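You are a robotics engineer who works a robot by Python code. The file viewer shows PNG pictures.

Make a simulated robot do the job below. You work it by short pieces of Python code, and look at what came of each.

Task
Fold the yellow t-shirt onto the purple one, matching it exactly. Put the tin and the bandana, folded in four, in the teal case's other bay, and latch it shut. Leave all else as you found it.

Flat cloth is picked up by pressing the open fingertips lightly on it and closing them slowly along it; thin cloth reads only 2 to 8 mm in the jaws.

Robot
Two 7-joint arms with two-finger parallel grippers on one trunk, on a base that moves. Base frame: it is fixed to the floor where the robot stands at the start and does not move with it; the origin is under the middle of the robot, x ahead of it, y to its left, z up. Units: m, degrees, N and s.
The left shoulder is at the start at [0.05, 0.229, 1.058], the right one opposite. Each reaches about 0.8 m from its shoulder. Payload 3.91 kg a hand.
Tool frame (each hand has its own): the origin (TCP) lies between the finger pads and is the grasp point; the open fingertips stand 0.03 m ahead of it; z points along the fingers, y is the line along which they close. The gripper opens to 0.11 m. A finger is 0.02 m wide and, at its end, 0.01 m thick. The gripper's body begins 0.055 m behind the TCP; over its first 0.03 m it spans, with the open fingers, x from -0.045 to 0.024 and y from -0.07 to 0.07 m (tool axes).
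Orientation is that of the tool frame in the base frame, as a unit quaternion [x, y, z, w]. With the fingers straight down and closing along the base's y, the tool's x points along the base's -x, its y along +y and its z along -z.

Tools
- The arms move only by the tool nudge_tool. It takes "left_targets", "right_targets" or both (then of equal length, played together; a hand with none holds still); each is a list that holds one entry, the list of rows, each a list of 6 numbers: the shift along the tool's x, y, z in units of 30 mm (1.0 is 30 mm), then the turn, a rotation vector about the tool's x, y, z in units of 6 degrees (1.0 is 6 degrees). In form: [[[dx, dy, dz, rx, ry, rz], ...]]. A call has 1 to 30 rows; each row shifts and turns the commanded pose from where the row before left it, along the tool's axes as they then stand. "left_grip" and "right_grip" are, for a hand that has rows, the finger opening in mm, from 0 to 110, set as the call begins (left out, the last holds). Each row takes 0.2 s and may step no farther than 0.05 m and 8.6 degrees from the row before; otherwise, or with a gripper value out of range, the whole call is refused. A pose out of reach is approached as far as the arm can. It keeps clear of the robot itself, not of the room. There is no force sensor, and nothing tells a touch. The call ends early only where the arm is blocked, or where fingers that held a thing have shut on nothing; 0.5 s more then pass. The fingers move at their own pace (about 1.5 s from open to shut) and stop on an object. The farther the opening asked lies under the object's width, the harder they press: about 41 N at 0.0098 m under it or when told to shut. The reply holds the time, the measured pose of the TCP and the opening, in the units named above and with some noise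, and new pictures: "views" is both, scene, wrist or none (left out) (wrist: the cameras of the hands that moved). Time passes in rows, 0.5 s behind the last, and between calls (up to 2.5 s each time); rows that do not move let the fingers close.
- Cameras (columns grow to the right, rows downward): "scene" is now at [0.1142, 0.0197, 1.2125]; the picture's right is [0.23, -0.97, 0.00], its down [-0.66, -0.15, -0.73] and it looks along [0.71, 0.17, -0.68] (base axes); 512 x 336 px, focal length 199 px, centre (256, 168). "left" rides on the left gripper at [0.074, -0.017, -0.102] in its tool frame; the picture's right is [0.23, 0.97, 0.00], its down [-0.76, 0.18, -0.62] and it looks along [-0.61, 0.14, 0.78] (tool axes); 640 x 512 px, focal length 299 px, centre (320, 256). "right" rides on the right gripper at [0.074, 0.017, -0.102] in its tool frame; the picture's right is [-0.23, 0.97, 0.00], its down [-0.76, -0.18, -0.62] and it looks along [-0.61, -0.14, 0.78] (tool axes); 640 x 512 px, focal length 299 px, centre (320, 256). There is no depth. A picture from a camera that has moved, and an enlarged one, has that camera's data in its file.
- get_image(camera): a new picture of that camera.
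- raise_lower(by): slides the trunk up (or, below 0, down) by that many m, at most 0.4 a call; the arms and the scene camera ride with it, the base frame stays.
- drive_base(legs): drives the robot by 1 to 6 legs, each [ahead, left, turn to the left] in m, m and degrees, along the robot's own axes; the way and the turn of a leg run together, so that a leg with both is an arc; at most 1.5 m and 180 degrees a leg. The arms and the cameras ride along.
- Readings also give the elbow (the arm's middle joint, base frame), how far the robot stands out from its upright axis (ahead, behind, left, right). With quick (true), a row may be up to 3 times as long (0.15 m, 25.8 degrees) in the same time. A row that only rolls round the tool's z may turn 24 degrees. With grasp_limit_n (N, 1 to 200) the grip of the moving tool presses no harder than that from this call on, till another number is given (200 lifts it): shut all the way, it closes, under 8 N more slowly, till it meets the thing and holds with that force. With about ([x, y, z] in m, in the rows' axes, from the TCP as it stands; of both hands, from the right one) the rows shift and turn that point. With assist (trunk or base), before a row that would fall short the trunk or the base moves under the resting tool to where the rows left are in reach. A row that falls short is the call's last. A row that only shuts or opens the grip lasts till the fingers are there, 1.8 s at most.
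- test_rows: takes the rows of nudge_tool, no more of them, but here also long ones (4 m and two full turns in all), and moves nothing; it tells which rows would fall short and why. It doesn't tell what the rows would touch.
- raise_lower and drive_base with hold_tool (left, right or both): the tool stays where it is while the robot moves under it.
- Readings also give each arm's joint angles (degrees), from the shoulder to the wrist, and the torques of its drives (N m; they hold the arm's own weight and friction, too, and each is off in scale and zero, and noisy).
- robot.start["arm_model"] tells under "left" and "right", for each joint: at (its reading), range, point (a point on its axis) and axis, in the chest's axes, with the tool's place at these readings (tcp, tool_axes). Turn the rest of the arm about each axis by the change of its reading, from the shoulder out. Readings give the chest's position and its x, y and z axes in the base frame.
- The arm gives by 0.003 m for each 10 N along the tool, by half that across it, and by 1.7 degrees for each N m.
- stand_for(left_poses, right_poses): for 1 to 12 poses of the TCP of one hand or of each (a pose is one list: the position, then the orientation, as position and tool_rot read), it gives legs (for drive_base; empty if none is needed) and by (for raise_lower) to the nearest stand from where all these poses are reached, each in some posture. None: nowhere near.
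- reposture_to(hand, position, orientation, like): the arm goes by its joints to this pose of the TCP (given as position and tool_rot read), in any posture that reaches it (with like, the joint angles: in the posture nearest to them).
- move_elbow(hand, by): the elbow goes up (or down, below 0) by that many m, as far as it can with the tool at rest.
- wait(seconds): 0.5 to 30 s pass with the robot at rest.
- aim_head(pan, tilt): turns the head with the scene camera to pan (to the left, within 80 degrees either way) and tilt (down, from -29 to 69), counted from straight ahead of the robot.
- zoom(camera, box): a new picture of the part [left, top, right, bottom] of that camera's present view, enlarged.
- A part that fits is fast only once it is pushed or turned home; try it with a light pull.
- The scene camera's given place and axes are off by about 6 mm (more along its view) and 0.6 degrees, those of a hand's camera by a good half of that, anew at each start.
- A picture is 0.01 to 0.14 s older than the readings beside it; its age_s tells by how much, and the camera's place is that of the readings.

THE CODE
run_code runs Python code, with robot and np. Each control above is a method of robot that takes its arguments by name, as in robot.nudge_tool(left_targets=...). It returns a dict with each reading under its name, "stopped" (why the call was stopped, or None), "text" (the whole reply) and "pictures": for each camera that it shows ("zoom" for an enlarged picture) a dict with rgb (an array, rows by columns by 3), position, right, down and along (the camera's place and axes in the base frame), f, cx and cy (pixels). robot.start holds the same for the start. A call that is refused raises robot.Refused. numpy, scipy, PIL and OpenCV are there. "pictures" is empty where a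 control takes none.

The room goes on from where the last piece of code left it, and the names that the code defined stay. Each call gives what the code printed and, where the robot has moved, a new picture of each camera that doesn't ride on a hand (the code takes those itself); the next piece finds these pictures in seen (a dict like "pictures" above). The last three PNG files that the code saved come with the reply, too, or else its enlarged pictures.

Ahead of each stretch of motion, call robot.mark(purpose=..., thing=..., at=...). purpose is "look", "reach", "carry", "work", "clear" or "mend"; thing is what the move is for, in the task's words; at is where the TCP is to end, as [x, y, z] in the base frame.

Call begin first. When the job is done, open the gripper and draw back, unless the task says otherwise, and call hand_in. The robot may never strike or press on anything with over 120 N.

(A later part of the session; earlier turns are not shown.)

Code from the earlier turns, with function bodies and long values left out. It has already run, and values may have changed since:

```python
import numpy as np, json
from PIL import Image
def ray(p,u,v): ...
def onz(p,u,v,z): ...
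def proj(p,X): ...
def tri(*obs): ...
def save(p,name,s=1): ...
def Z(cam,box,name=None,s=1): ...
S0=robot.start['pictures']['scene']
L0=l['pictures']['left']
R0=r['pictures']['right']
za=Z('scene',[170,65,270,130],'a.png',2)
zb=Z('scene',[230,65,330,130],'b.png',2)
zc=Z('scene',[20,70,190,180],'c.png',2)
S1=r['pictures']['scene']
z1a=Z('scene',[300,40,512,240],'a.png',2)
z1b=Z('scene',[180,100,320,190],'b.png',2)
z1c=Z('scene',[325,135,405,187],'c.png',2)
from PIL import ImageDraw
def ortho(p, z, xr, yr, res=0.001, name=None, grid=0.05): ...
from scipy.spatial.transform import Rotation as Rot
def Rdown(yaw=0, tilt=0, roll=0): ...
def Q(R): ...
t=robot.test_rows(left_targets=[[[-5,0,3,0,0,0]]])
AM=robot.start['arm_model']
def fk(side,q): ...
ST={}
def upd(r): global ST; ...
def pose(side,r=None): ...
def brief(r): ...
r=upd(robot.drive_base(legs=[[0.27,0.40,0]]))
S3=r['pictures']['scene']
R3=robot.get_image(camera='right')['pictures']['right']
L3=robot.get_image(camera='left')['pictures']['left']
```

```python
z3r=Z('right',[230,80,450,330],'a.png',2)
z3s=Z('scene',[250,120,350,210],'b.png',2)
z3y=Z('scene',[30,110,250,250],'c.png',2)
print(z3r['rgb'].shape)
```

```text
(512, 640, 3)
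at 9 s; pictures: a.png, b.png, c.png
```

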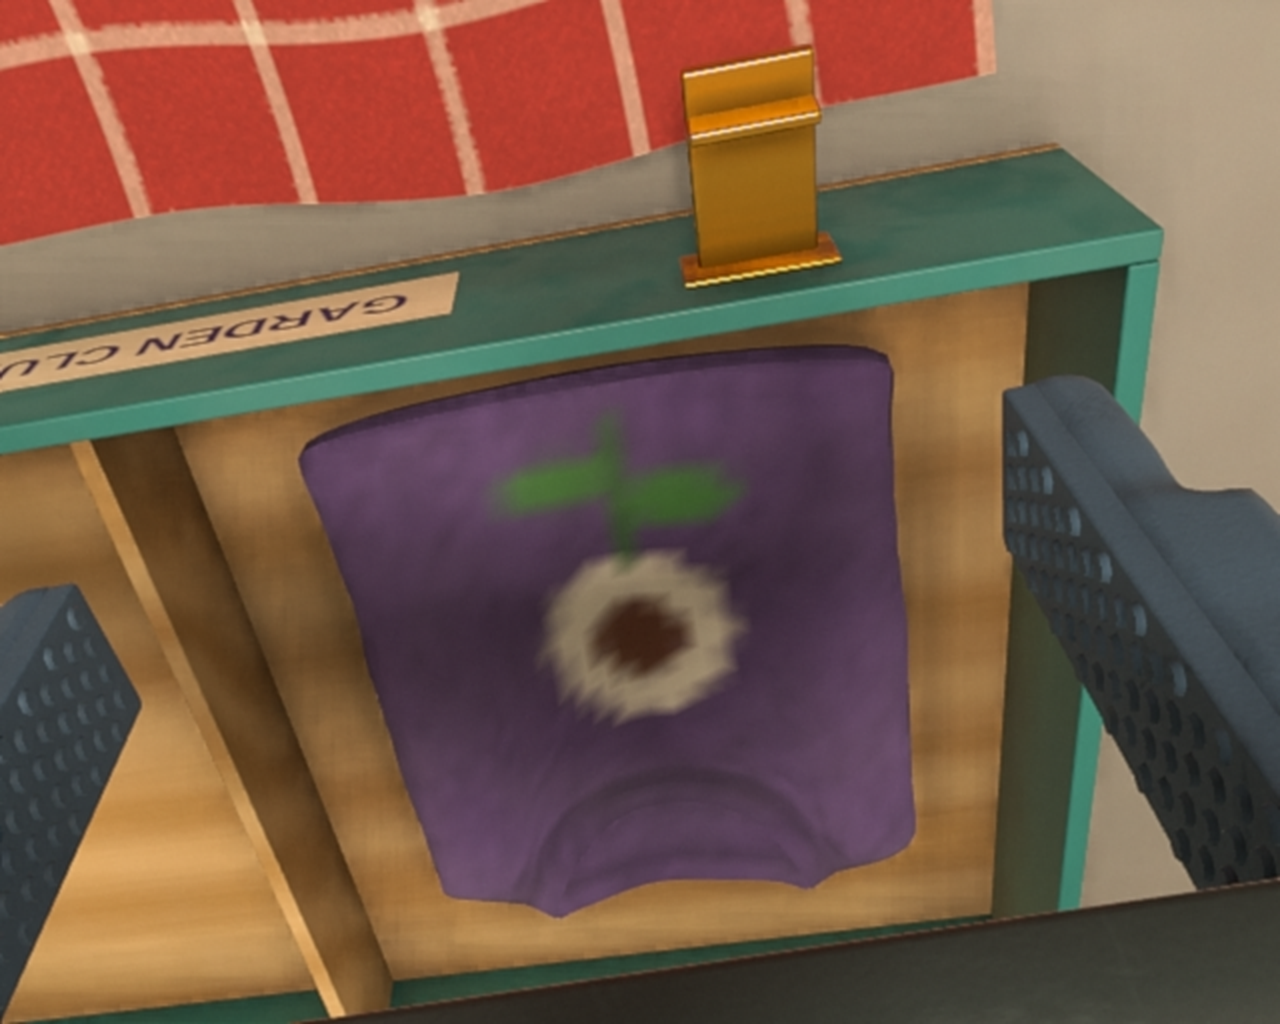

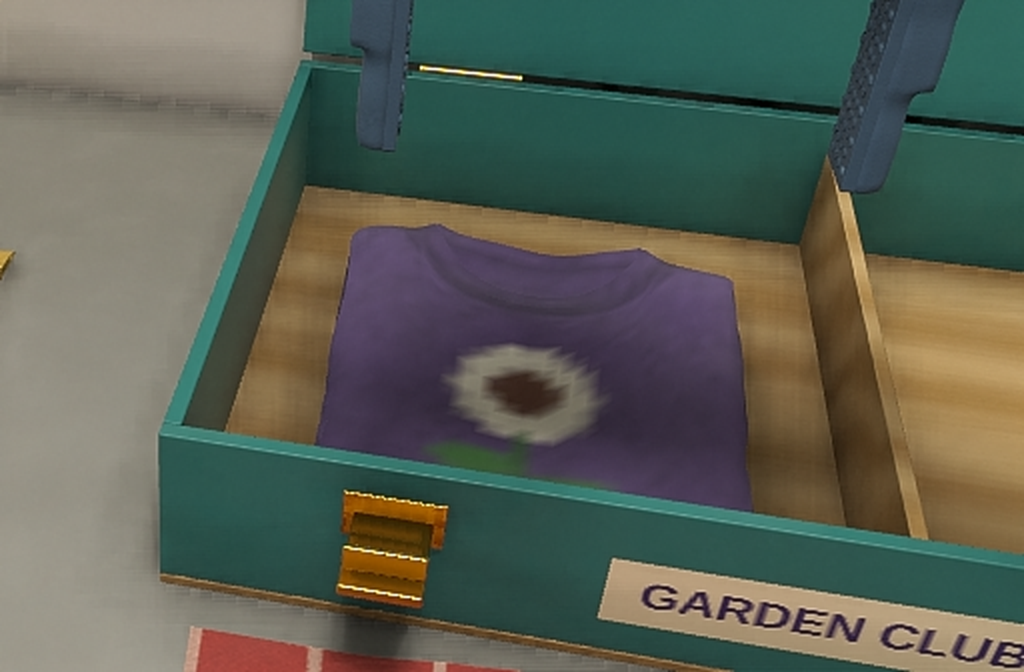

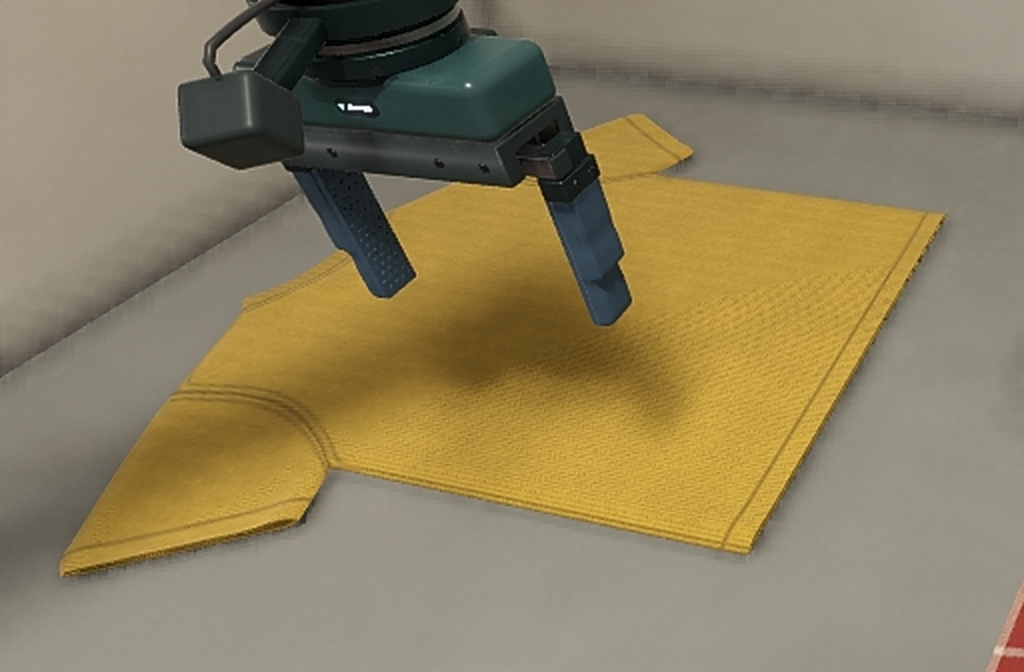

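```python
def T(name,*obs):
    X,e=tri(*obs); print(name,np.round(X,4),np.round(e,4)); return X
h=lambda p,u,v,s=2:(p,u/s,v/s)
T('P collar L',h(z3r,812,887),h(z3s,437,225),h(za,528,284),h(z1c,473,158))
T('P collar R',h(z3r,560,916),h(z3s,640,249),h(za,722,305),h(z1c,748,255))
T('P shoulder R',h(z3r,446,893),h(z3s,733,280),h(za,783,324),h(z1c,838,308))
T('P shoulder L',h(z3r,912,845),h(z3s,355,231),h(za,440,281))
T('P flower',h(z3r,640,633),h(z3s,524,393),h(z1c,402,297))
T('case FL top',h(z3r,1163,229),h(z3s,160,433),h(za,57,362))
T('case FL bot',h(z3r,1060,144),h(z3s,160,581),h(za,104,536),h(L3,25,251,1.5))
T('case floor BL',h(z3r,992,914),h(z3s,305,185),h(za,425,257),h(z1c,338,91))
T('case BL top',h(z3s,303,61),h(za,400,109),h(z1a,495,296))
T('case FR top',h(R3,14,323,1.5),h(S3,917,420),h(z1a,853,547))
T('case BR top',h(S3,820,284),h(z1a,932,427),h(zb,757,207))
T('case FR bot',h(R3,79,280,1.5),h(S3,883,458),h(z1a,811,615))
T('floor div',h(z3r,391,980),h(z3s,799,243))
T('band far L',h(z3r,996,72),h(z3s,191,627),h(za,113,566))
T('band far R',h(R3,274,208,1.5),h(S3,725,448),h(z1a,570,518))
T('Y hem near',h(L3,239,67,1.5),h(z3y,750,551),h(zc,680,355))
T('Y hem far',h(R3,799,366,1.5),h(z3y,945,214),h(zc,960,153))
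T('Y armpit near',h(L3,724,222,1.5),h(z3y,331,466),h(zc,351,301),h(z1b,438,285))
T('Y sleeve near lo',h(L3,739,148,1.5),h(z3y,305,517),h(zc,319,328),h(z1b,408,299))
T('Y sleeve near hi',h(z3y,61,568),h(zc,126,350),h(z1b,275,279))
T('Y collar near',h(L3,838,427,1.5),h(z3y,245,298),h(zc,294,197),h(z1b,427,184))
for n,u,v in [('far hi',641,114),('far lo',693,153),('far pit',660,177)]: print(n,onz(z3y,u/2,v/2,0.805))
ortho(z3r,0.825,(0.72,1.1),(0.2,0.55),0.0005,'a.png',0.02)
ortho(z3y,0.805,(0.5,1.15),(0.55,1.15),0.0007,'b.png')
```

```text
P collar L [1.042  0.4099 0.8088] [0.0047 0.0034 0.0039 0.0016]
P collar R [1.0337 0.3087 0.8115] [0.005  0.0028 0.0032 0.0014]
P shoulder R [1.0022 0.2697 0.819 ] [0.0054 0.0027 0.0032 0.0021]
P shoulder L [1.0228 0.4496 0.8135] [0.0039 0.004  0.0021]
P flower [0.9021 0.3651 0.8155] [0.0032 0.002  0.0025]
case FL top [0.7816 0.5009 0.8725] [0.0014 0.0013 0.0015]
case FL bot [0.7811 0.5009 0.7996] [0.0019 0.0033 0.002  0.0027]
case floor BL [1.0852 0.4832 0.7987] [0.0052 0.0038 0.0042 0.0019]
case BL top [1.079  0.4847 0.8731] [0.001  0.0013 0.0019]
case FR top [0.7594 0.0268 0.8749] [0.0029 0.0029 0.0012]
case BR top [1.0548 0.0143 0.8756] [0.001  0.0013 0.0018]
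case FR bot [0.7601 0.0229 0.8025] [0.0034 0.0021 0.0018]
floor div [1.0953 0.2155 0.7838] [0.0023 0.0023]
band far L [0.7597 0.4853 0.798 ] [0.0024 0.002  0.0023]
band far R [0.7427 0.2092 0.7982] [0.0025 0.0016 0.0018]
Y hem near [0.655  0.6319 0.8025] [0.0039 0.003  0.0014]
Y hem far [0.9894 0.6251 0.8004] [0.0094 0.0061 0.0033]
Y armpit near [0.6629 0.8923 0.8026] [0.0058 0.0046 0.0032 0.0025]
Y sleeve near lo [0.6271 0.8774 0.8049] [0.0065 0.0029 0.0039 0.0006]
Y sleeve near hi [0.5747 0.9768 0.8044] [0.002  0.0016 0.0031]
Y collar near [0.7831 1.0711 0.8039] [0.0063 0.0044 0.0031 0.0021]
far hi [1.08798961 0.94546876 0.805     ]
far lo [1.02968692 0.86176996 0.805     ]
far pit [0.98722819 0.86983135 0.805     ]
at 9 s; pictures: a.png, b.png
```

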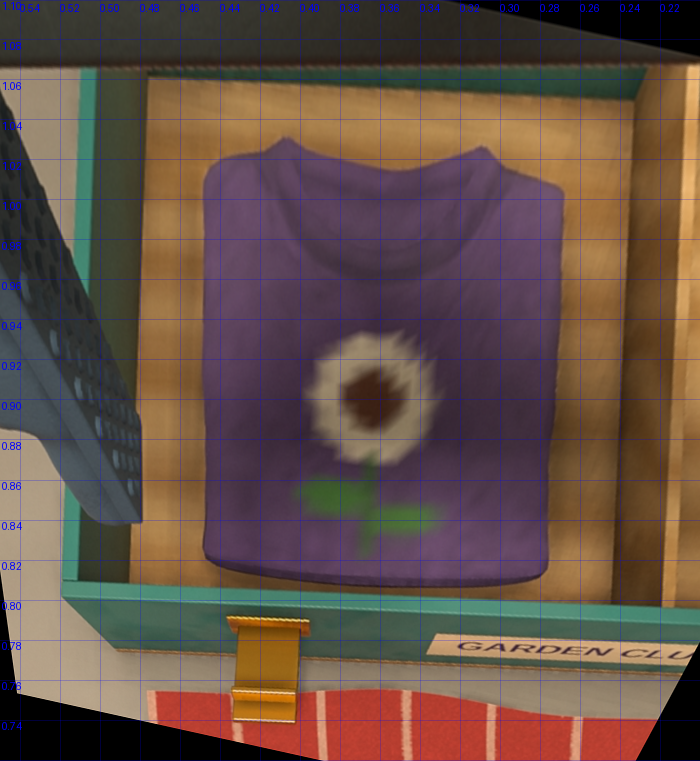

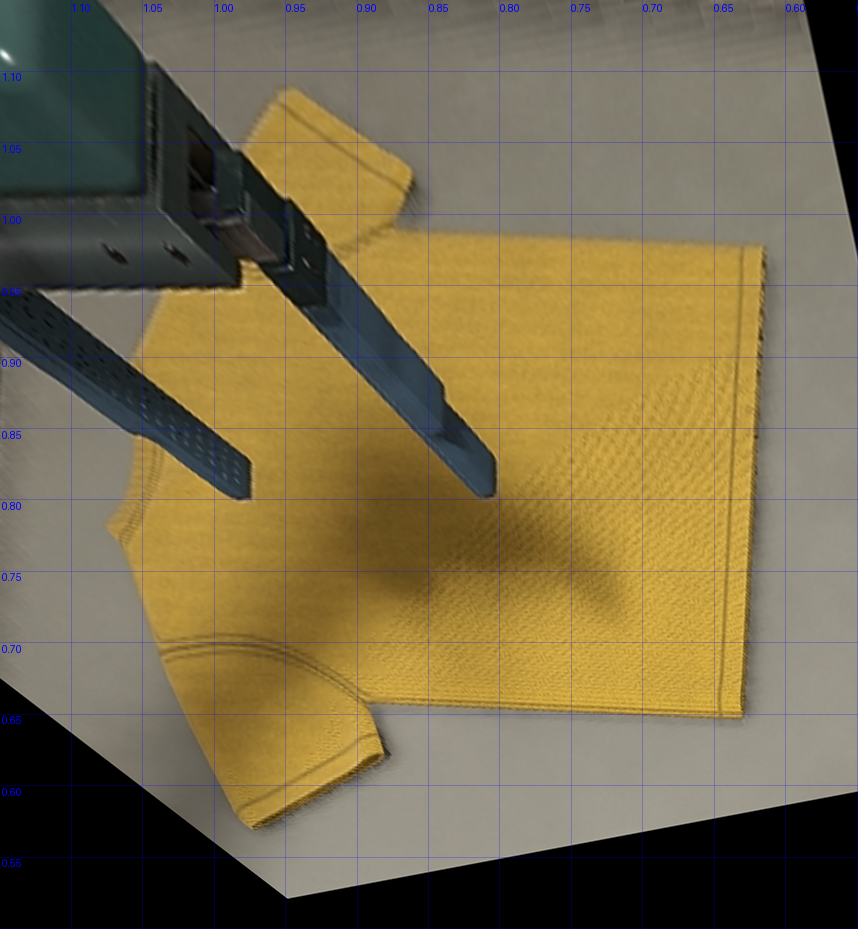

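```python
from scipy.optimize import least_squares
for nm,c,g in [('S0','scene',0),('za','scene',0),('zb','scene',0),('zc','scene',0),('S1','scene',0),('z1a','scene',0),('z1b','scene',0),('z1c','scene',0),('S3','scene',1),('z3s','scene',1),('z3y','scene',1),('L0','left',0),('L3','left',1),('R0','right',0),('R3','right',1),('z3r','right',1)]:
    globals()[nm]['cam']=c;globals()[nm]['grp']=g
PTS={
'PcL':[h(z3r,812,887),h(z3s,437,225),h(za,528,284),h(z1c,473,158)],
'PcR':[h(z3r,560,916),h(z3s,640,249),h(za,722,305),h(z1c,748,255)],
'PsR':[h(z3r,446,893),h(z3s,733,280),h(za,783,324),h(z1c,838,308)],
'Pfl':[h(z3r,640,633),h(z3s,524,393),h(z1c,402,297)],
'cFLt':[h(z3r,1163,229),h(z3s,160,433),h(za,57,362)],
'cFLb':[h(z3r,1060,144),h(z3s,160,581),h(za,104,536),h(L3,25,251,1.5)],
'cflBL':[h(z3r,992,914),h(z3s,305,185),h(za,425,257),h(z1c,338,91)],
'cBLt':[h(z3s,303,61),h(za,400,109),h(z1a,495,296)],
'cFRt':[h(R3,14,323,1.5),h(S3,917,420),h(z1a,853,547)],
'cBRt':[h(S3,820,284),h(z1a,932,427),h(zb,757,207)],
'cFRb':[h(R3,79,280,1.5),h(S3,883,458),h(z1a,811,615)],
'cfldiv':[h(z3r,391,980),h(z3s,799,243)],
'bFL':[h(z3r,996,72),h(z3s,191,627),h(za,113,566)],
'bFR':[h(R3,274,208,1.5),h(S3,725,448),h(z1a,570,518)],
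'bNR':[h(z1a,403,643),(L0,177,160),(R0,596,32)],
'bNL':[h(z1a,191,484),h(zc,674,557),h(z1b,609,621),h(S3,438,640)],
'Yhn':[h(L3,239,67,1.5),h(z3y,750,551),h(zc,680,355)],
'Yhf':[h(z3y,945,214),h(zc,960,153),h(R3,795,366,1.5)],
'Ypn':[h(L3,724,222,1.5),h(z3y,331,466),h(zc,351,301),h(z1b,438,285)],
'Ysl':[h(L3,739,148,1.5),h(z3y,305,517),h(zc,319,328),h(z1b,408,299)],
'Ysh':[h(z3y,61,568),h(zc,126,350),h(z1b,275,279)],
'Ycn':[h(L3,838,427,1.5),h(z3y,245,298),h(zc,294,197),h(z1b,427,184)],
'tin':[(L0,81,229),(R0,509,142),h(z1a,553,634),h(S3,868,637)],
}
CORR={c:np.zeros(6) for c in('scene','left','right')}
def corr(p,v=None,cam=None):
    v=CORR[cam or p['cam']] if v is None else v
    M=np.stack([p['right'],p['down'],p['along']],1)
    q=dict(p); q['position']=p['position']+M@v[:3]; M2=M@Rot.from_rotvec(v[3:]).as_matrix()
    q['right'],q['down'],q['along']=M2.T
    return q
def BA(PTS,known={}):
    names=list(PTS); X0=np.array([known[n] if n in known else tri(*PTS[n])[0] for n in names])
    cams=['scene','left','right']
    def res(x):
        out=[]
        V={c:x[6*i:6*i+6] for i,c in enumerate(cams)}
        X=x[18:].reshape(-1,3)
        for n,Xi in zip(names,X):
            for p,u,v in PTS[n]:
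                q=corr(p,V[p['cam']]); out+=list((proj(q,Xi)-[u,v])/p['f']/0.0025)
            if n in known: out+=list((Xi-known[n])/0.003)
        for c in cams:
            s=1 if c=='scene' else 0.6
            out+=list(V[c][:3]/(np.array([0.004,0.004,0.008])*s+0.001))+list(V[c][3:]/(0.008*s+0.001))
        return np.array(out)
    s=least_squares(res,np.r_[np.zeros(18),X0.ravel()],loss='soft_l1',x_scale=0.01)
    for i,c in enumerate(cams): CORR[c]=s.x[6*i:6*i+6]; print(c,np.round(CORR[c][:3]*1000,1),np.round(np.degrees(CORR[c][3:]),2))
    out={}
    for n,Xi in zip(names,s.x[18:].reshape(-1,3)):
        e=[np.linalg.norm(proj(corr(p),Xi)-[u,v])/p['f']*1000 for p,u,v in PTS[n]]
        print(n,np.round(Xi,4),np.round(e,1)); out[n]=Xi
    return out
W=BA(PTS)
```

```text
scene [ 0.8 -1.1  3.9] [ 0.28  0.03 -0.09]
left [ 0.1  0.5 -7. ] [0.01 0.32 0.14]
right [ 3.7 -0.6  3.3] [ 0.41 -0.42  0.02]
PcL [1.0328 0.4085 0.8172] [0.2 0.8 0.3 1. ]
PcR [1.0265 0.3094 0.8186] [0.5 1.  0.8 0.7]
PsR [0.9971 0.2711 0.8253] [0.2 0.5 0.7 0.9]
Pfl [0.8947 0.3656 0.8251] [1.3 0.7 2.2]
cFLt [0.78   0.4984 0.8775] [0.5 1.1 0.3]
cFLb [0.7802 0.4993 0.8038] [0.8 1.5 0.3 0.2]
cflBL [1.0731 0.4793 0.8088] [0.8 1.  0.7 0.1]
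cBLt [1.0785 0.4846 0.8783] [1.4 0.5 1.6]
cFRt [0.7587 0.0318 0.8781] [1.1 1.  2.6]
cBRt [1.0567 0.0168 0.8799] [1.4 0.5 1.4]
cFRb [0.7583 0.029  0.8083] [0.9 1.6 1.3]
cfldiv [1.0533 0.2305 0.8148] [0.8 1.1]
bFL [0.7594 0.4833 0.8032] [0.6 0.9 1.2]
bFR [0.7414 0.2132 0.8045] [0.8 2.  0.9]
bNR [0.4728 0.2319 0.8031] [4.7 1.  2.5]
bNL [0.4863 0.4997 0.8055] [2.2 3.9 2.1 1.3]
Yhn [0.655  0.6297 0.8056] [0.6 0.4 1.5]
Yhf [0.9807 0.6216 0.8081] [8.4 8.1 4.1]
Ypn [0.6627 0.8892 0.808 ] [0.3 1.7 0.6 1.2]
Ysl [0.6274 0.8737 0.8102] [0.1 1.1 2.2 1.3]
Ysh [0.5777 0.9735 0.8078] [0.1 0.4 0.6]
Ycn [0.7813 1.0657 0.8106] [0.5 1.7 0.7 0.3]
tin [0.5476 0.1535 0.8305] [0.7 1.3 1.3 1.4]
at 9 s; pictures: none, as the robot has not moved
```

```python
from scipy.interpolate import PchipInterpolator, CubicSpline
from scipy.spatial.transform import Slerp
R0m=np.array([[-1,0,0],[0,1,0],[0,0,-1]],float)
def RR(yaw=0,tilt=0,tdir=0):
    # fingers down; yaw about z; then fingertips lean by tilt toward heading tdir
    ax=np.array([np.sin(np.radians(tdir)),-np.cos(np.radians(tdir)),0])
    return Rot.from_rotvec(ax*np.radians(tilt)).as_matrix()@Rot.from_euler('z',yaw,degrees=True).as_matrix()@R0m
def tip(p,R): return (np.array(p,float)-0.03*R[:,2],R)   # TCP pose for fingertip centre at p
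CMD={}
def sync(r=None):
    for s in('left','right'): CMD[s]=pose(s,r)
def plan(keys,v=0.15,w=32,n=None,ease=True):
    sides=list(keys); K={s:[CMD[s]]+[(np.array(p,float),R) for p,R in keys[s]] for s in sides}
    m=len(K[sides[0]]); t=[0]
    for i in range(1,m):
        dt=1e-3
        for s in sides:
            d=np.linalg.norm(K[s][i][0]-K[s][i-1][0]); a=np.degrees(Rot.from_matrix(K[s][i-1][1].T@K[s][i][1]).magnitude())
            dt=max(dt,d/v,a/w)
        t.append(t[-1]+dt)
    t=np.array(t); N=n or max(1,int(np.ceil(t[-1]/0.2)))
    while True:
        u=np.arange(N+1)/N
        if ease and N>3:
            wv=np.minimum(1,np.minimum(np.arange(N)+1,N-np.arange(N))/2.5); u=np.r_[0,np.cumsum(wv)]/wv.sum()
        tt=np.clip(u*t[-1],0,t[-1]); rows={};ps={};ok=True
        for s in sides:
            P=PchipInterpolator(t,np.array([k[0] for k in K[s]]))(tt) if m>2 else K[s][0][0]+np.outer(u,K[s][1][0]-K[s][0][0])
            Rs=Slerp(t,Rot.from_matrix([k[1] for k in K[s]]))(tt).as_matrix()
            rw=[]
            for i in range(N):
                d=Rs[i].T@(P[i+1]-P[i]); a=np.degrees(Rot.from_matrix(Rs[i].T@Rs[i+1]).as_rotvec())
                if np.linalg.norm(d)>0.049 or np.linalg.norm(a)>8.5: ok=False
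                rw.append([float(x) for x in np.r_[d/0.03,a/6]])
            rows[s]=rw;ps[s]=list(zip(P,Rs))
        if ok: return rows,ps
        N+=1
def test(v=0.15,w=32,**keys):
    rows,ps=plan(keys,v,w)
    N=len(next(iter(rows.values())))
    if N>30: rows,ps=plan(keys,0.25,43,ease=False)
    print(N,robot.test_rows(**{s+'_targets':[rows[s]] for s in rows})['text'])
def go(left=None,right=None,lg=None,rg=None,v=0.15,w=32,n=None,pre=0,post=0,ease=True,quiet=False,**kw):
    keys={s:k for s,k in(('left',left),('right',right)) if k is not None}
    rows,ps=plan(keys,v,w,n,ease)
    for s in rows: rows[s]=[[0.]*6]*pre+rows[s]+[[0.]*6]*post
    N=len(next(iter(rows.values())))
    for a in range(0,N,30):
        args={s+'_targets':[rows[s][a:a+30]] for s in rows}
        if lg is not None and a==0: args['left_grip']=lg
        if rg is not None and a==0: args['right_grip']=rg
        r=upd(robot.nudge_tool(**args,**kw))
        if r['stopped']: break
    if r['stopped']:
        print('STOPPED',r['stopped']); sync(r)
    else:
        for s in rows: CMD[s]=ps[s][-1]
    if not quiet:
        for s in rows:
            p,R=pose(s,r)
            print(s,'tip',np.round(p+0.03*R[:,2],4),'err mm',np.round((p-CMD[s][0])*1000,1),'deg',np.round(np.degrees(Rot.from_matrix(R@CMD[s][1].T).as_rotvec()),1),'w',r[s+'_gripper_width'],'elb',r[s+'_elbow'],'\n   q',r[s+'_joint angles'],'tau',r[s+'_joint torques'])
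        print('t',r['time_s'],'chest',r['chest position'])
    return r
def drive_to(x,y,hd,**kw):
    c=np.array(ST['chest position']);ax=np.array(ST['chest axes']);h0=np.degrees(np.arctan2(ax[0][1],ax[0][0]))
    d=np.array([x-c[0],y-c[1]]);th=np.radians(hd-h0)
    a=np.radians(h0);loc=np.array([[np.cos(a),np.sin(a)],[-np.sin(a),np.cos(a)]])@d
    if abs(th)>1e-3:
        V=np.array([[np.sin(th),-(1-np.cos(th))],[1-np.cos(th),np.sin(th)]])/th; loc=np.linalg.solve(V,loc)
    r=upd(robot.drive_base(legs=[[float(loc[0]),float(loc[1]),float(np.degrees(th))]],**kw)); sync(r); brief(r); return r
def img(cam):
    p=robot.get_image(camera=cam)['pictures'][cam]; p['cam']=cam; return corr(p)
def ZZ(cam,box,name=None,s=1):
    p=Z(cam,box,name,s); p['cam']=cam; return corr(p)
sync()
robot.mark(purpose='reach',thing='yellow t-shirt',at=[0.625,0.95,0.875])
drive_to(0.17,0.62,0)
Rn=RR(-92)
test(left=[tip([0.627,0.95,0.845],Rn)],right=[tip([0.676,0.646,0.845],Rn)])
```

```text
t 11.3 stopped None base [0.1697, 0.6197, 0.2] chest [0.1704, 0.6188, 1.0583]
  left [0.5951 0.9676 0.9554] z [ 0.006 -0.002 -1.   ] y [-0.008  1.    -0.002] w 0.11 elb [0.3451, 1.1292, 1.0991] q [109.4, 68.6, -97.7, 105.2, 99.4, -97.9, 37.2]
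  right [0.6465 0.5832 1.052 ] z [ 0.006  0.    -1.   ] y [-0.004  1.    -0.   ] w 0.11 elb [0.4941, 0.3282, 1.192] q [116.4, 15.2, -94.5, 77.3, -65.9, 97.8, -117.4]
15 every row is in reach
at 11 s; pictures: scene
```

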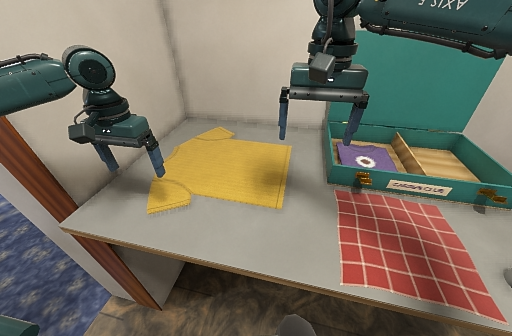

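```python
S4=ZZ('scene',[135,110,305,225]); ortho(S4,0.807,(0.5,1.15),(0.55,1.15),0.0007,'a.png')
L4=img('left');R4=img('right');S4f=img('scene')
r=go(left=[tip([0.627,0.95,0.84],Rn)],right=[tip([0.676,0.646,0.84],Rn)],lg=44,rg=38)
L5=img('left');R5=img('right');S5=img('scene')
save(L5,'b.png',1.5);save(R5,'c.png',1.5)
```

```text
left tip [0.6263 0.9504 0.8392] err mm [-0.7  0.3 -0.8] deg [0.2 0.1 0.1] w 0.0438 elb [0.377, 1.1161, 1.075] 
   q [97.9, 63.0, -99.6, 101.0, 92.9, -87.1, -54.6] tau [9.19, -0.17, 6.65, -0.22, -0.04, -0.02, 0.06]
right tip [0.6759 0.6464 0.8402] err mm [-0.1  0.5  0.2] deg [-0.2  0.1  0.2] w 0.0374 elb [0.5241, 0.3972, 1.1251] 
   q [104.2, 2.3, -111.5, 69.8, -68.9, 76.3, -26.0] tau [14.83, 2.21, 3.82, -1.94, 0.01, -0.15, -0.24]
t 14.7 chest [0.1704, 0.6191, 1.0566]
at 15 s; pictures: scene, a.png, b.png, c.png
```

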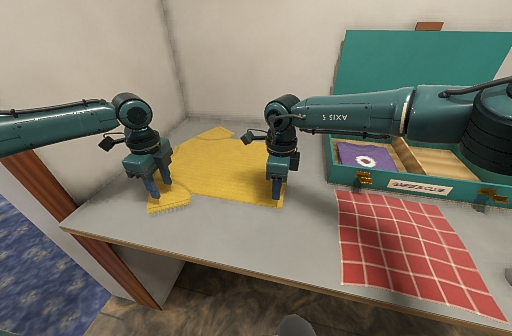

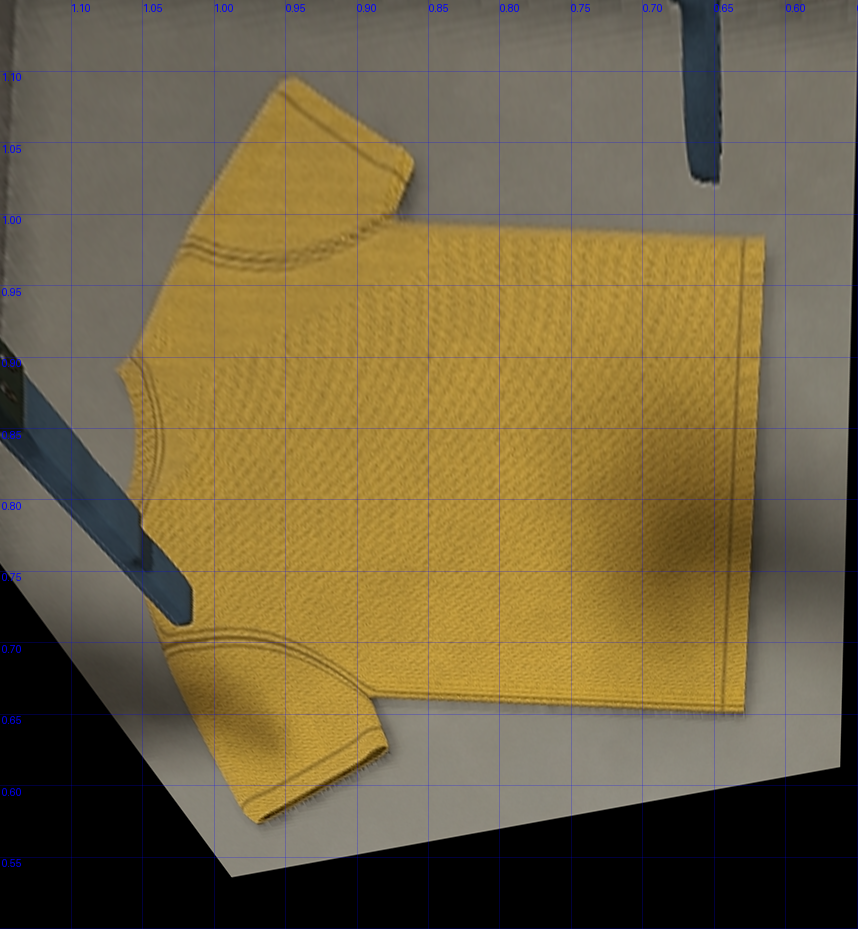

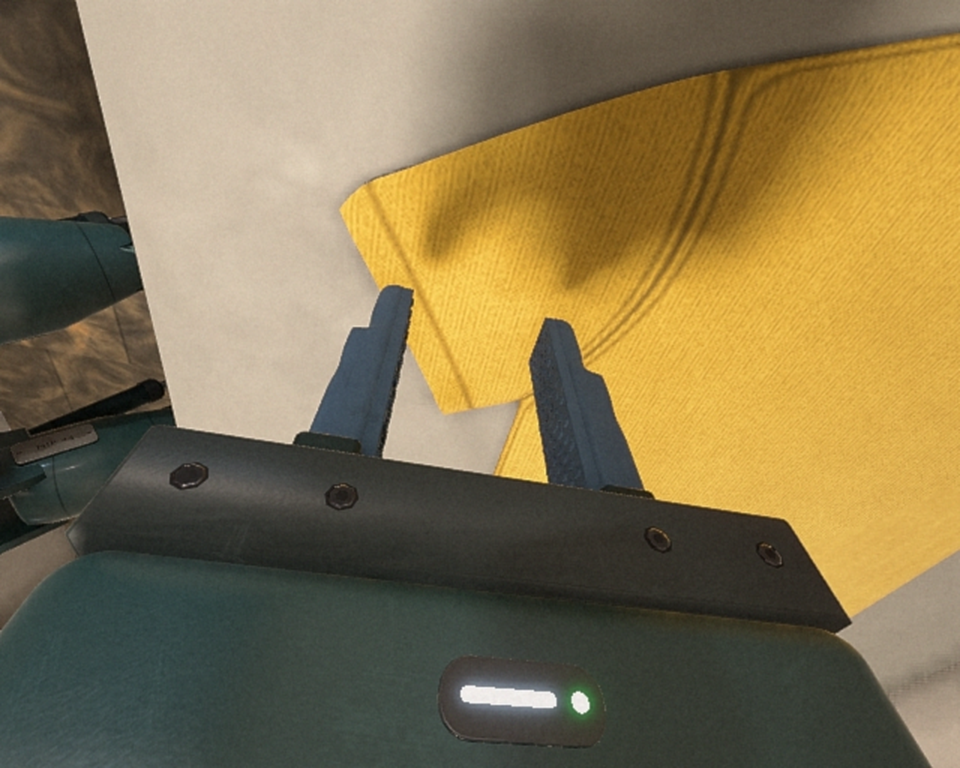

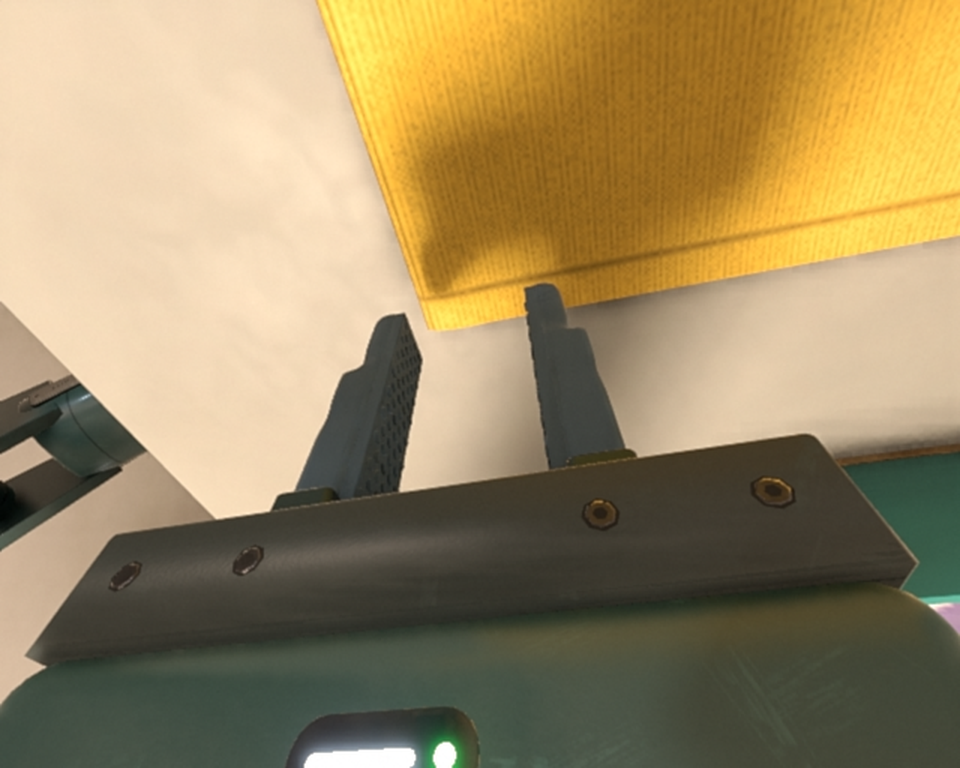

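```python
def fingers(side,p=None,R=None,w=None):
    if p is None: p,R=pose(side)
    w=ST[side+'_gripper_width'] if w is None else w
    return [[p+R@np.array([x,sg*(w/2+y),0.03]) for x,y in[(0.01,0),(-0.01,0),(-0.01,0.01),(0.01,0.01)]] for sg in(1,-1)]
def overlay(p,polys,name,s=1.5,cols=None):
    I=Image.fromarray(p['rgb']).resize((int(p['rgb'].shape[1]*s),int(p['rgb'].shape[0]*s)),Image.LANCZOS);d=ImageDraw.Draw(I)
    for i,P in enumerate(polys):
        uv=[tuple(proj(p,X)*s) for X in P]; d.line(uv+uv[:1],fill=(cols[i] if cols else 'red'),width=1)
    I.save(name)
zl=ZZ('left',[210,110,430,290]);zr=ZZ('right',[210,110,430,290])
for s,z,n in(('left',zl,'a.png'),('right',zr,'b.png')):
    F=fingers(s); G=[[np.r_[X[:2],0.806] for X in f] for f in F]
    overlay(z,F+G,n,2,['red','red','blue','blue'])
print(onz(R5,430/1.5,330/1.5,0.806),onz(L5,340/1.5,208/1.5,0.807),onz(L5,445/1.5,414/1.5,0.809))
```

```text
[0.65083605 0.62775264 0.806     ] [0.57204222 0.9683726  0.807     ] [0.62472581 0.87693564 0.809     ]
at 15 s; pictures: a.png, b.png
```

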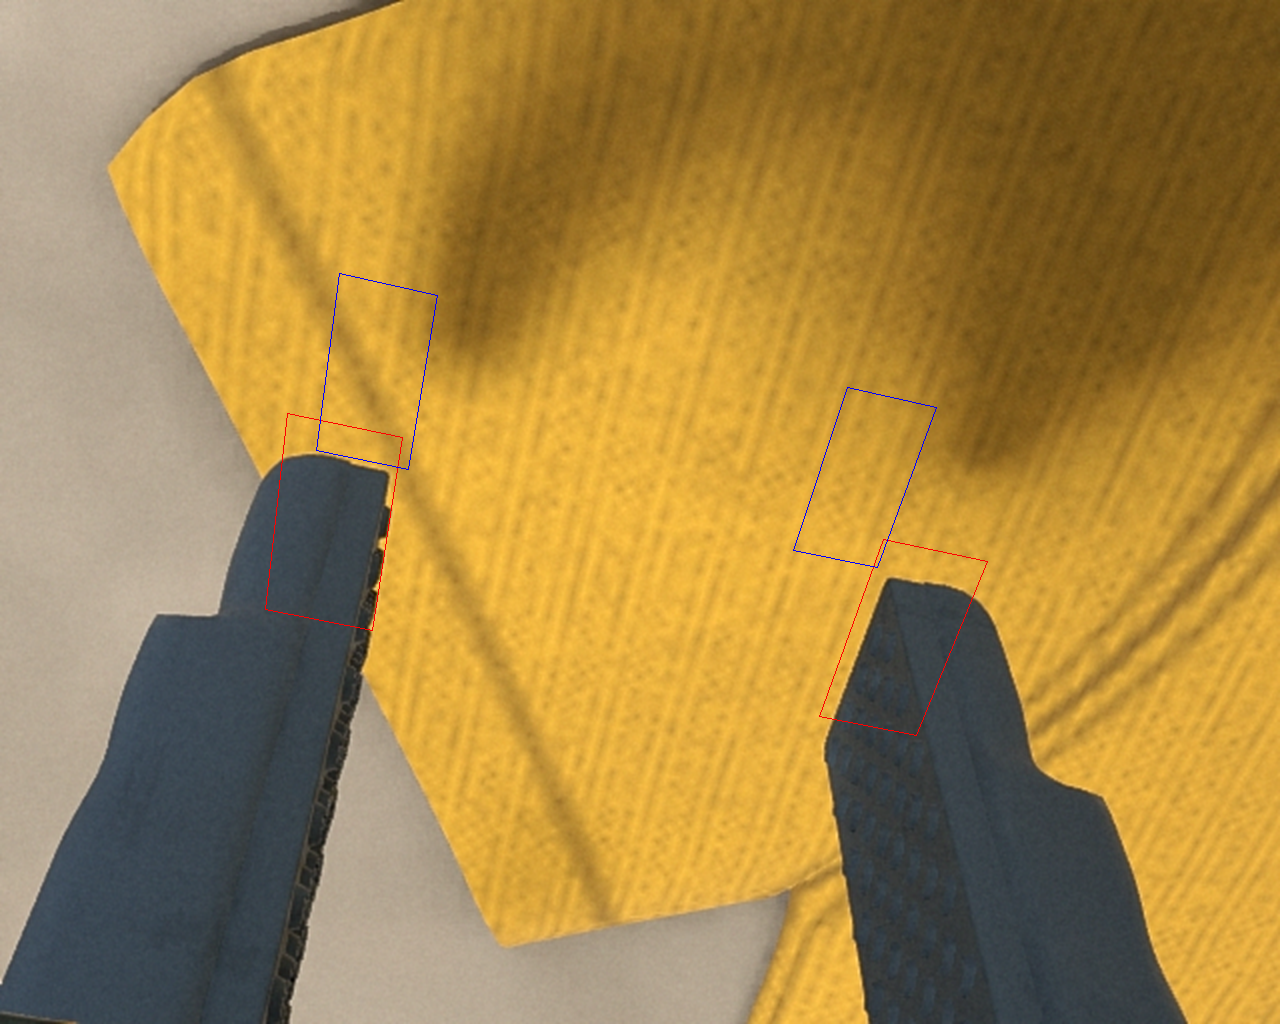

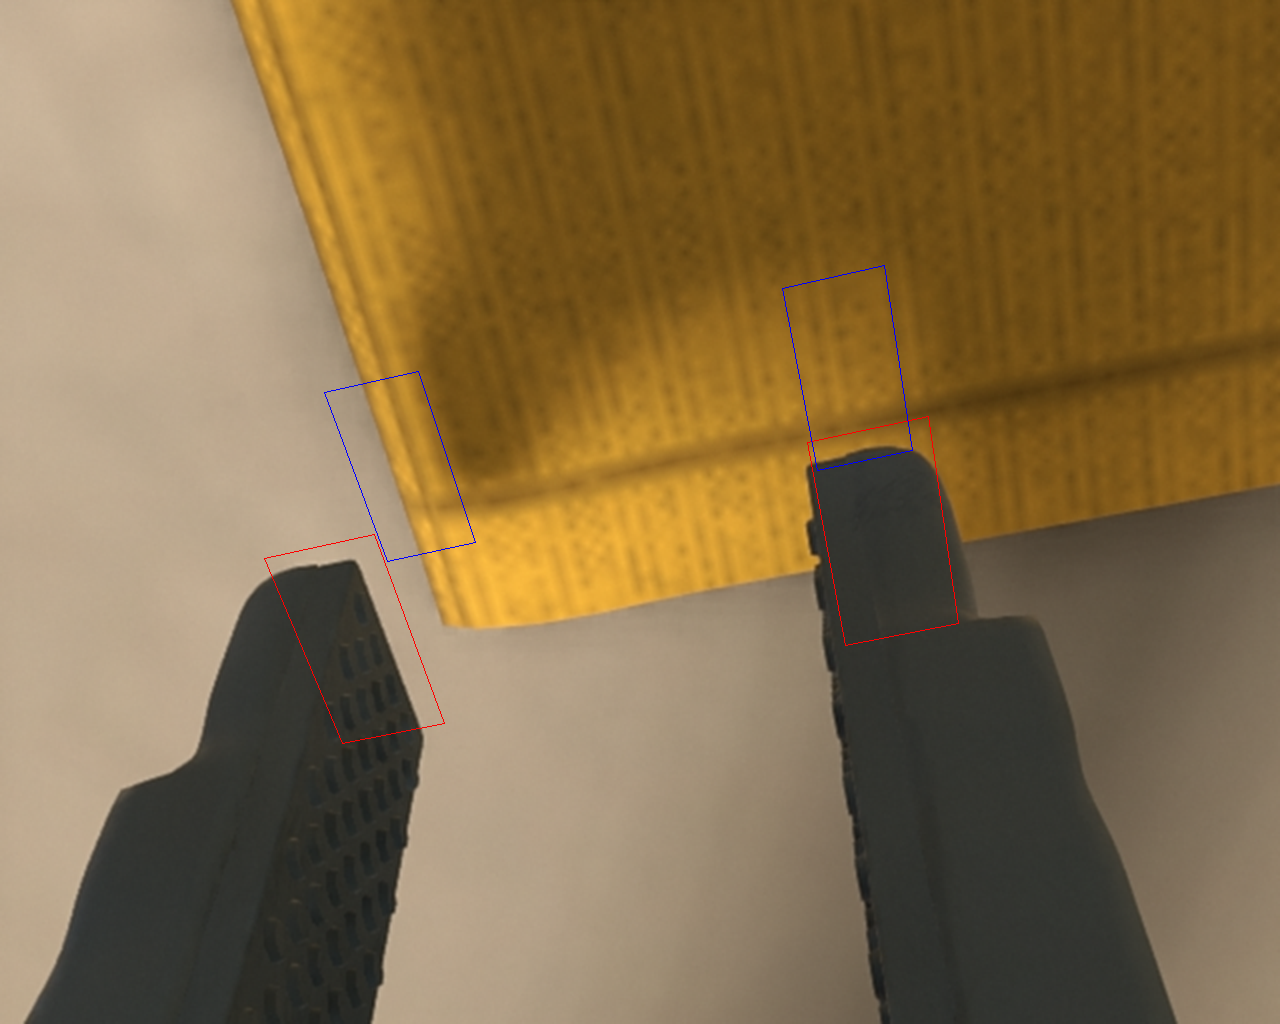

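```python
def uncorr(p,v):
    M2=np.stack([p['right'],p['down'],p['along']],1); M=M2@Rot.from_rotvec(v[3:]).as_matrix().T
    q=dict(p);q['position']=p['position']-M@v[:3];q['right'],q['down'],q['along']=M.T;return q
for nm in['S4','L4','R4','S4f','L5','R5','S5','zl','zr']:
    globals()[nm]=uncorr(globals()[nm],CORR[globals()[nm]['cam']])
_corr=corr
def corr(p,v=None,cam=None):
    raw=p.get('raw',p); q=_corr(raw,v,cam); q['raw']=raw; return q
KN={}
def addf(name,side,p,R,w,sg,x,obs):
    KN[name]=p+R@np.array([x,sg*w/2,0.03]); PTS[name]=[obs]
pl,Rl=pose('left');pr,Rr=pose('right');wl=ST['left_gripper_width'];wr=ST['right_gripper_width']
addf('f1','left',pl,Rl,wl,-1,0.01,h(zl,388,473));addf('f2','left',pl,Rl,wl,1,0.01,h(zl,889,579));addf('f3','left',pl,Rl,wl,1,-0.01,h(zl,826,745))
addf('f4','right',pr,Rr,wr,-1,0.01,h(zr,355,561));addf('f5','right',pr,Rr,wr,-1,-0.01,h(zr,423,737));addf('f6','right',pr,Rr,wr,1,0.01,h(zr,809,466))
p0,R0_=pose('left',robot.start)
addf('f7','left',p0,R0_,0.11,-1,0.01,h(L0,310,268,1.5));addf('f8','left',p0,R0_,0.11,1,0.01,h(L0,634,337,1.5));addf('f9','left',p0,R0_,0.11,1,-0.01,h(L0,613,378,1.5))
p0,R0_=pose('right',robot.start)
addf('f10','right',p0,R0_,0.11,-1,0.01,h(R0,302,335,1.5));addf('f11','right',p0,R0_,0.11,-1,-0.01,h(R0,326,378,1.5));addf('f12','right',p0,R0_,0.11,1,0.01,h(R0,644,265,1.5))
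PTS['Yhn'].append(h(zr,443,625));PTS['Ysl'].append(h(zl,502,947));PTS['Ypn'].append(h(zl,792,890))
PTS.pop('Yhf',None)
import inspect
def BA(PTS,known={}):
    names=list(PTS); X0=np.array([known[n] if n in known else tri(*PTS[n])[0] for n in names])
    cams=['scene','left','right']
    def res(x):
        out=[]
        V={c:x[6*i:6*i+6] for i,c in enumerate(cams)}
        X=x[18:].reshape(-1,3)
        for n,Xi in zip(names,X):
            for p,u,v in PTS[n]:
                q=corr(p,V[p['cam']]); d=np.linalg.norm(Xi-q['position']); out+=list((proj(q,Xi)-[u,v])/p['f']/(0.0025 if n in known else np.hypot(0.002,0.0012/d)))
            if n in known: out+=list((Xi-known[n])/0.0006)
        for c in cams:
            s=1 if c=='scene' else 0.55
            out+=list(V[c][:3]/(np.array([0.004,0.004,0.007])*s))+list(V[c][3:]/(0.008*s))
        return np.array(out)
    s=least_squares(res,np.r_[np.zeros(18),X0.ravel()],loss='soft_l1',x_scale=0.01)
    for i,c in enumerate(cams): CORR[c]=s.x[6*i:6*i+6]; print(c,np.round(CORR[c][:3]*1000,1),np.round(np.degrees(CORR[c][3:]),2))
    out={}
    for n,Xi in zip(names,s.x[18:].reshape(-1,3)):
        e=[np.linalg.norm(proj(corr(p),Xi)-[u,v])/p['f']*1000 for p,u,v in PTS[n]]
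        print(n,np.round(Xi,4),np.round(e,1)); out[n]=Xi
    return out
W=BA(PTS,KN)
print(onz(corr(zr),443/2,625/2,0.805))
```

```text
scene [-0.7  2.1  5.8] [ 0.21  0.02 -0.13]
left [ 0.1 -2.9 -5. ] [0.04 0.46 0.16]
right [ 3.5 -2.7  5.5] [ 0.58 -0.21 -0.07]
PcL [1.0331 0.4102 0.8118] [0.8 0.9 0.7 1.3]
PcR [1.0271 0.3109 0.8132] [0.6 0.5 0.1 0.9]
PsR [0.9972 0.2724 0.82  ] [0.7 0.9 0.2 0.6]
Pfl [0.8942 0.3671 0.82  ] [2.  0.3 1.6]
cFLt [0.7793 0.5001 0.8726] [0.7 0.8 0.2]
cFLb [0.7784 0.5003 0.8001] [2.1 1.5 0.8 0.8]
cflBL [1.0736 0.4815 0.8031] [0.7 1.  0.9 0.6]
cBLt [1.0779 0.4861 0.8732] [1.2 0.3 1.6]
cFRt [0.7589 0.0324 0.8736] [1.3 1.9 2. ]
cBRt [1.0565 0.0177 0.8752] [1.4 0.1 2. ]
cFRb [0.7585 0.0294 0.8033] [1.1 1.  1.1]
cfldiv [1.0547 0.2316 0.8086] [0.4 0.4]
bFL [0.7581 0.4848 0.7987] [1.  0.3 1. ]
bFR [0.7409 0.2139 0.7998] [0.6 1.4 1.2]
bNR [0.4705 0.2325 0.8008] [4.3 2.2 2.1]
bNL [0.4852 0.5013 0.8003] [2.7 4.6 1.5 2. ]
Yhn [0.6528 0.6301 0.8029] [ 3.4  0.2  1.5 11.4]
Ypn [0.6613 0.8916 0.802 ] [2.4 2.6 0.3 1.8 4.1]
Ysl [0.6257 0.8759 0.8042] [2.3 3.  2.1 1.6 6.8]
Ysh [0.5769 0.9766 0.802 ] [0.  0.2 0.3]
Ycn [0.7818 1.0707 0.8039] [1.  1.5 0.4 0.5]
tin [0.5461 0.1545 0.8267] [2.6 2.6 2.4 1.7]
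f1 [0.6042 0.9611 0.8393] [1.1]
f2 [0.6489 0.9596 0.8394] [1.1]
f3 [0.6483 0.9402 0.839 ] [1.9]
f4 [0.6567 0.6572 0.8402] [1.5]
f5 [0.6562 0.6383 0.8401] [2.4]
f6 [0.695  0.6559 0.8401] [0.5]
f7 [0.4161 0.2928 0.9254] [0.6]
f8 [0.4156 0.4029 0.9253] [1.6]
f9 [0.4347 0.4034 0.9251] [1.1]
f10 [ 0.4673 -0.0907  1.0217] [1.3]
f11 [ 0.4863 -0.0909  1.0215] [1.7]
f12 [0.4674 0.0195 1.0222] [1.9]
[0.65137937 0.6299964  0.805     ]
at 15 s; pictures: none, as the robot has not moved
```

```python
robot.mark(purpose='reach',thing='yellow t-shirt near sleeve and hem corner',at=[0.624,0.948,0.831])
r=go(left=[tip([0.624,0.948,0.801],Rn)],right=[tip([0.675,0.645,0.801],Rn)],v=0.05)
zl=ZZ('left',[210,110,430,290],'a.png',1.5);zr=ZZ('right',[210,110,430,290],'b.png',1.5)
```

```text
left tip [0.6233 0.9488 0.8035] err mm [-0.8  0.6  2.5] deg [ 0.3 -0.2  0.1] w 0.0438 elb [0.3782, 1.1161, 1.0649] 
   q [93.4, 63.0, -100.9, 101.3, 89.8, -82.1, -53.7] tau [7.55, -0.68, 5.13, -0.06, 0.25, 0.02, 0.01]
right tip [0.6754 0.6462 0.8051] err mm [0.2 1.2 4.1] deg [-0.1 -0.4 -0.3] w 0.0374 elb [0.527, 0.4002, 1.111] 
   q [101.1, 1.7, -114.4, 69.9, -70.8, 71.9, -24.8] tau [10.87, 1.35, 1.39, -1.15, 0.06, -0.38, -0.18]
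t 15.9 chest [0.1691, 0.6187, 1.0589]
at 16 s; pictures: scene, a.png, b.png
```

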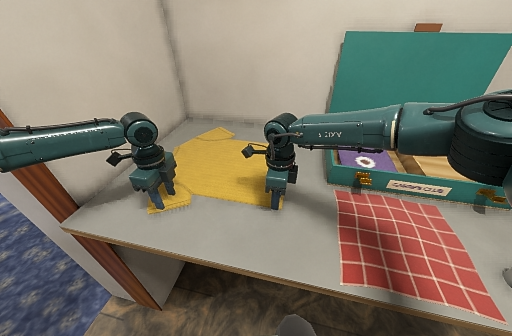

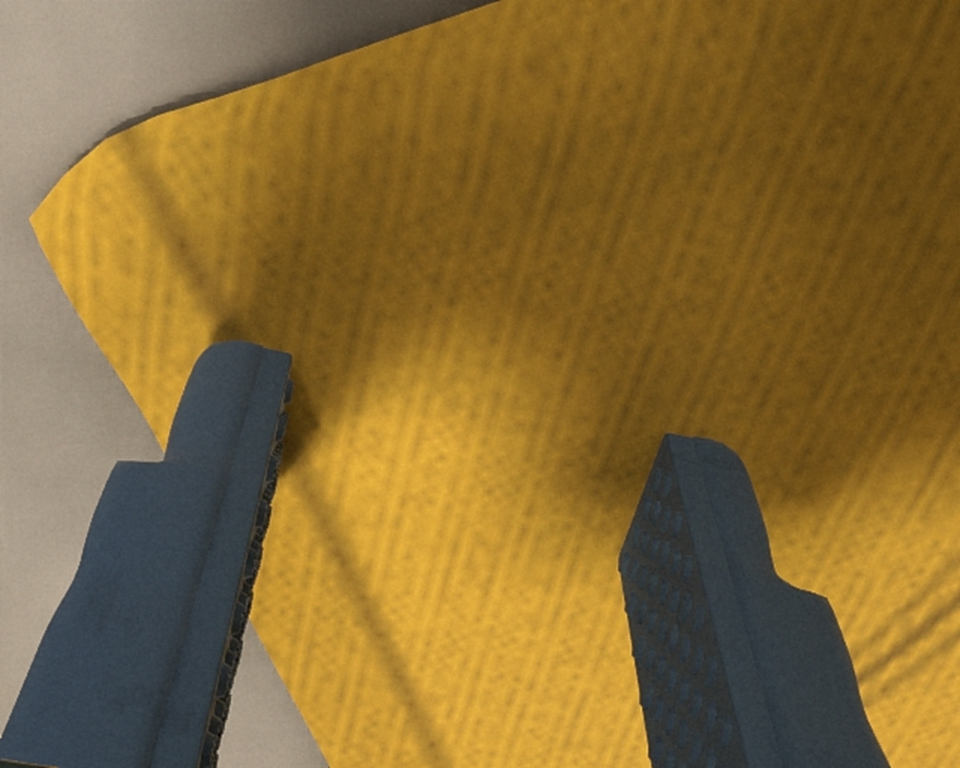

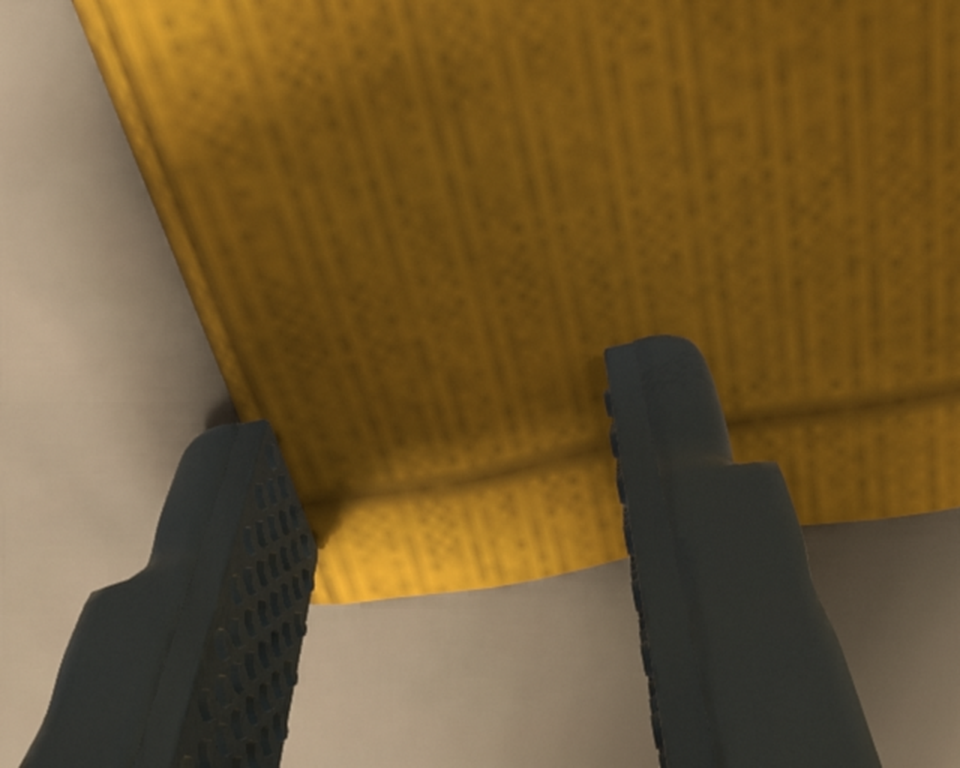

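```python
def grip(lg=None,rg=None,n=1,**kw):
    args={}
    if lg is not None: args.update(left_targets=[[[0.]*6]*n],left_grip=lg)
    if rg is not None: args.update(right_targets=[[[0.]*6]*n],right_grip=rg)
    r=upd(robot.nudge_tool(**args,**kw))
    if r['stopped']: print('STOPPED',r['stopped'])
    for s,g in(('left',lg),('right',rg)):
        if g is None: continue
        p,R=pose(s,r); print(s,'tip',np.round(p+0.03*R[:,2],4),'err mm',np.round((p-CMD[s][0])*1000,1),'w',r[s+'_gripper_width'],'tau',r[s+'_joint torques'])
    print('t',r['time_s'])
    return r
def hz(box=(210,110,430,290),s=1.2):
    global zl,zr
    zl=ZZ('left',box,'a.png',s);zr=ZZ('right',box,'b.png',s)
robot.mark(purpose='work',thing='fold the near side of the yellow t-shirt',at=[0.72,0.945,0.85])
r=grip(0,0,grasp_limit_n=7.5)
hz()
zs=ZZ('scene',[120,150,310,240],'c.png',2)
```

```text
left tip [0.6237 0.948  0.8036] err mm [-0.3  0.1  2.6] w 0.0031 tau [6.79, 0.88, 4.69, -0.66, -0.08, -0.16, -0.04]
right tip [0.6761 0.6459 0.8053] err mm [0.8 0.8 4.3] w 0.0053 tau [10.39, 0.94, 2.03, -1.35, 0.31, 0.15, -0.27]
t 19.1
at 19 s; pictures: scene, a.png, b.png, c.png
```

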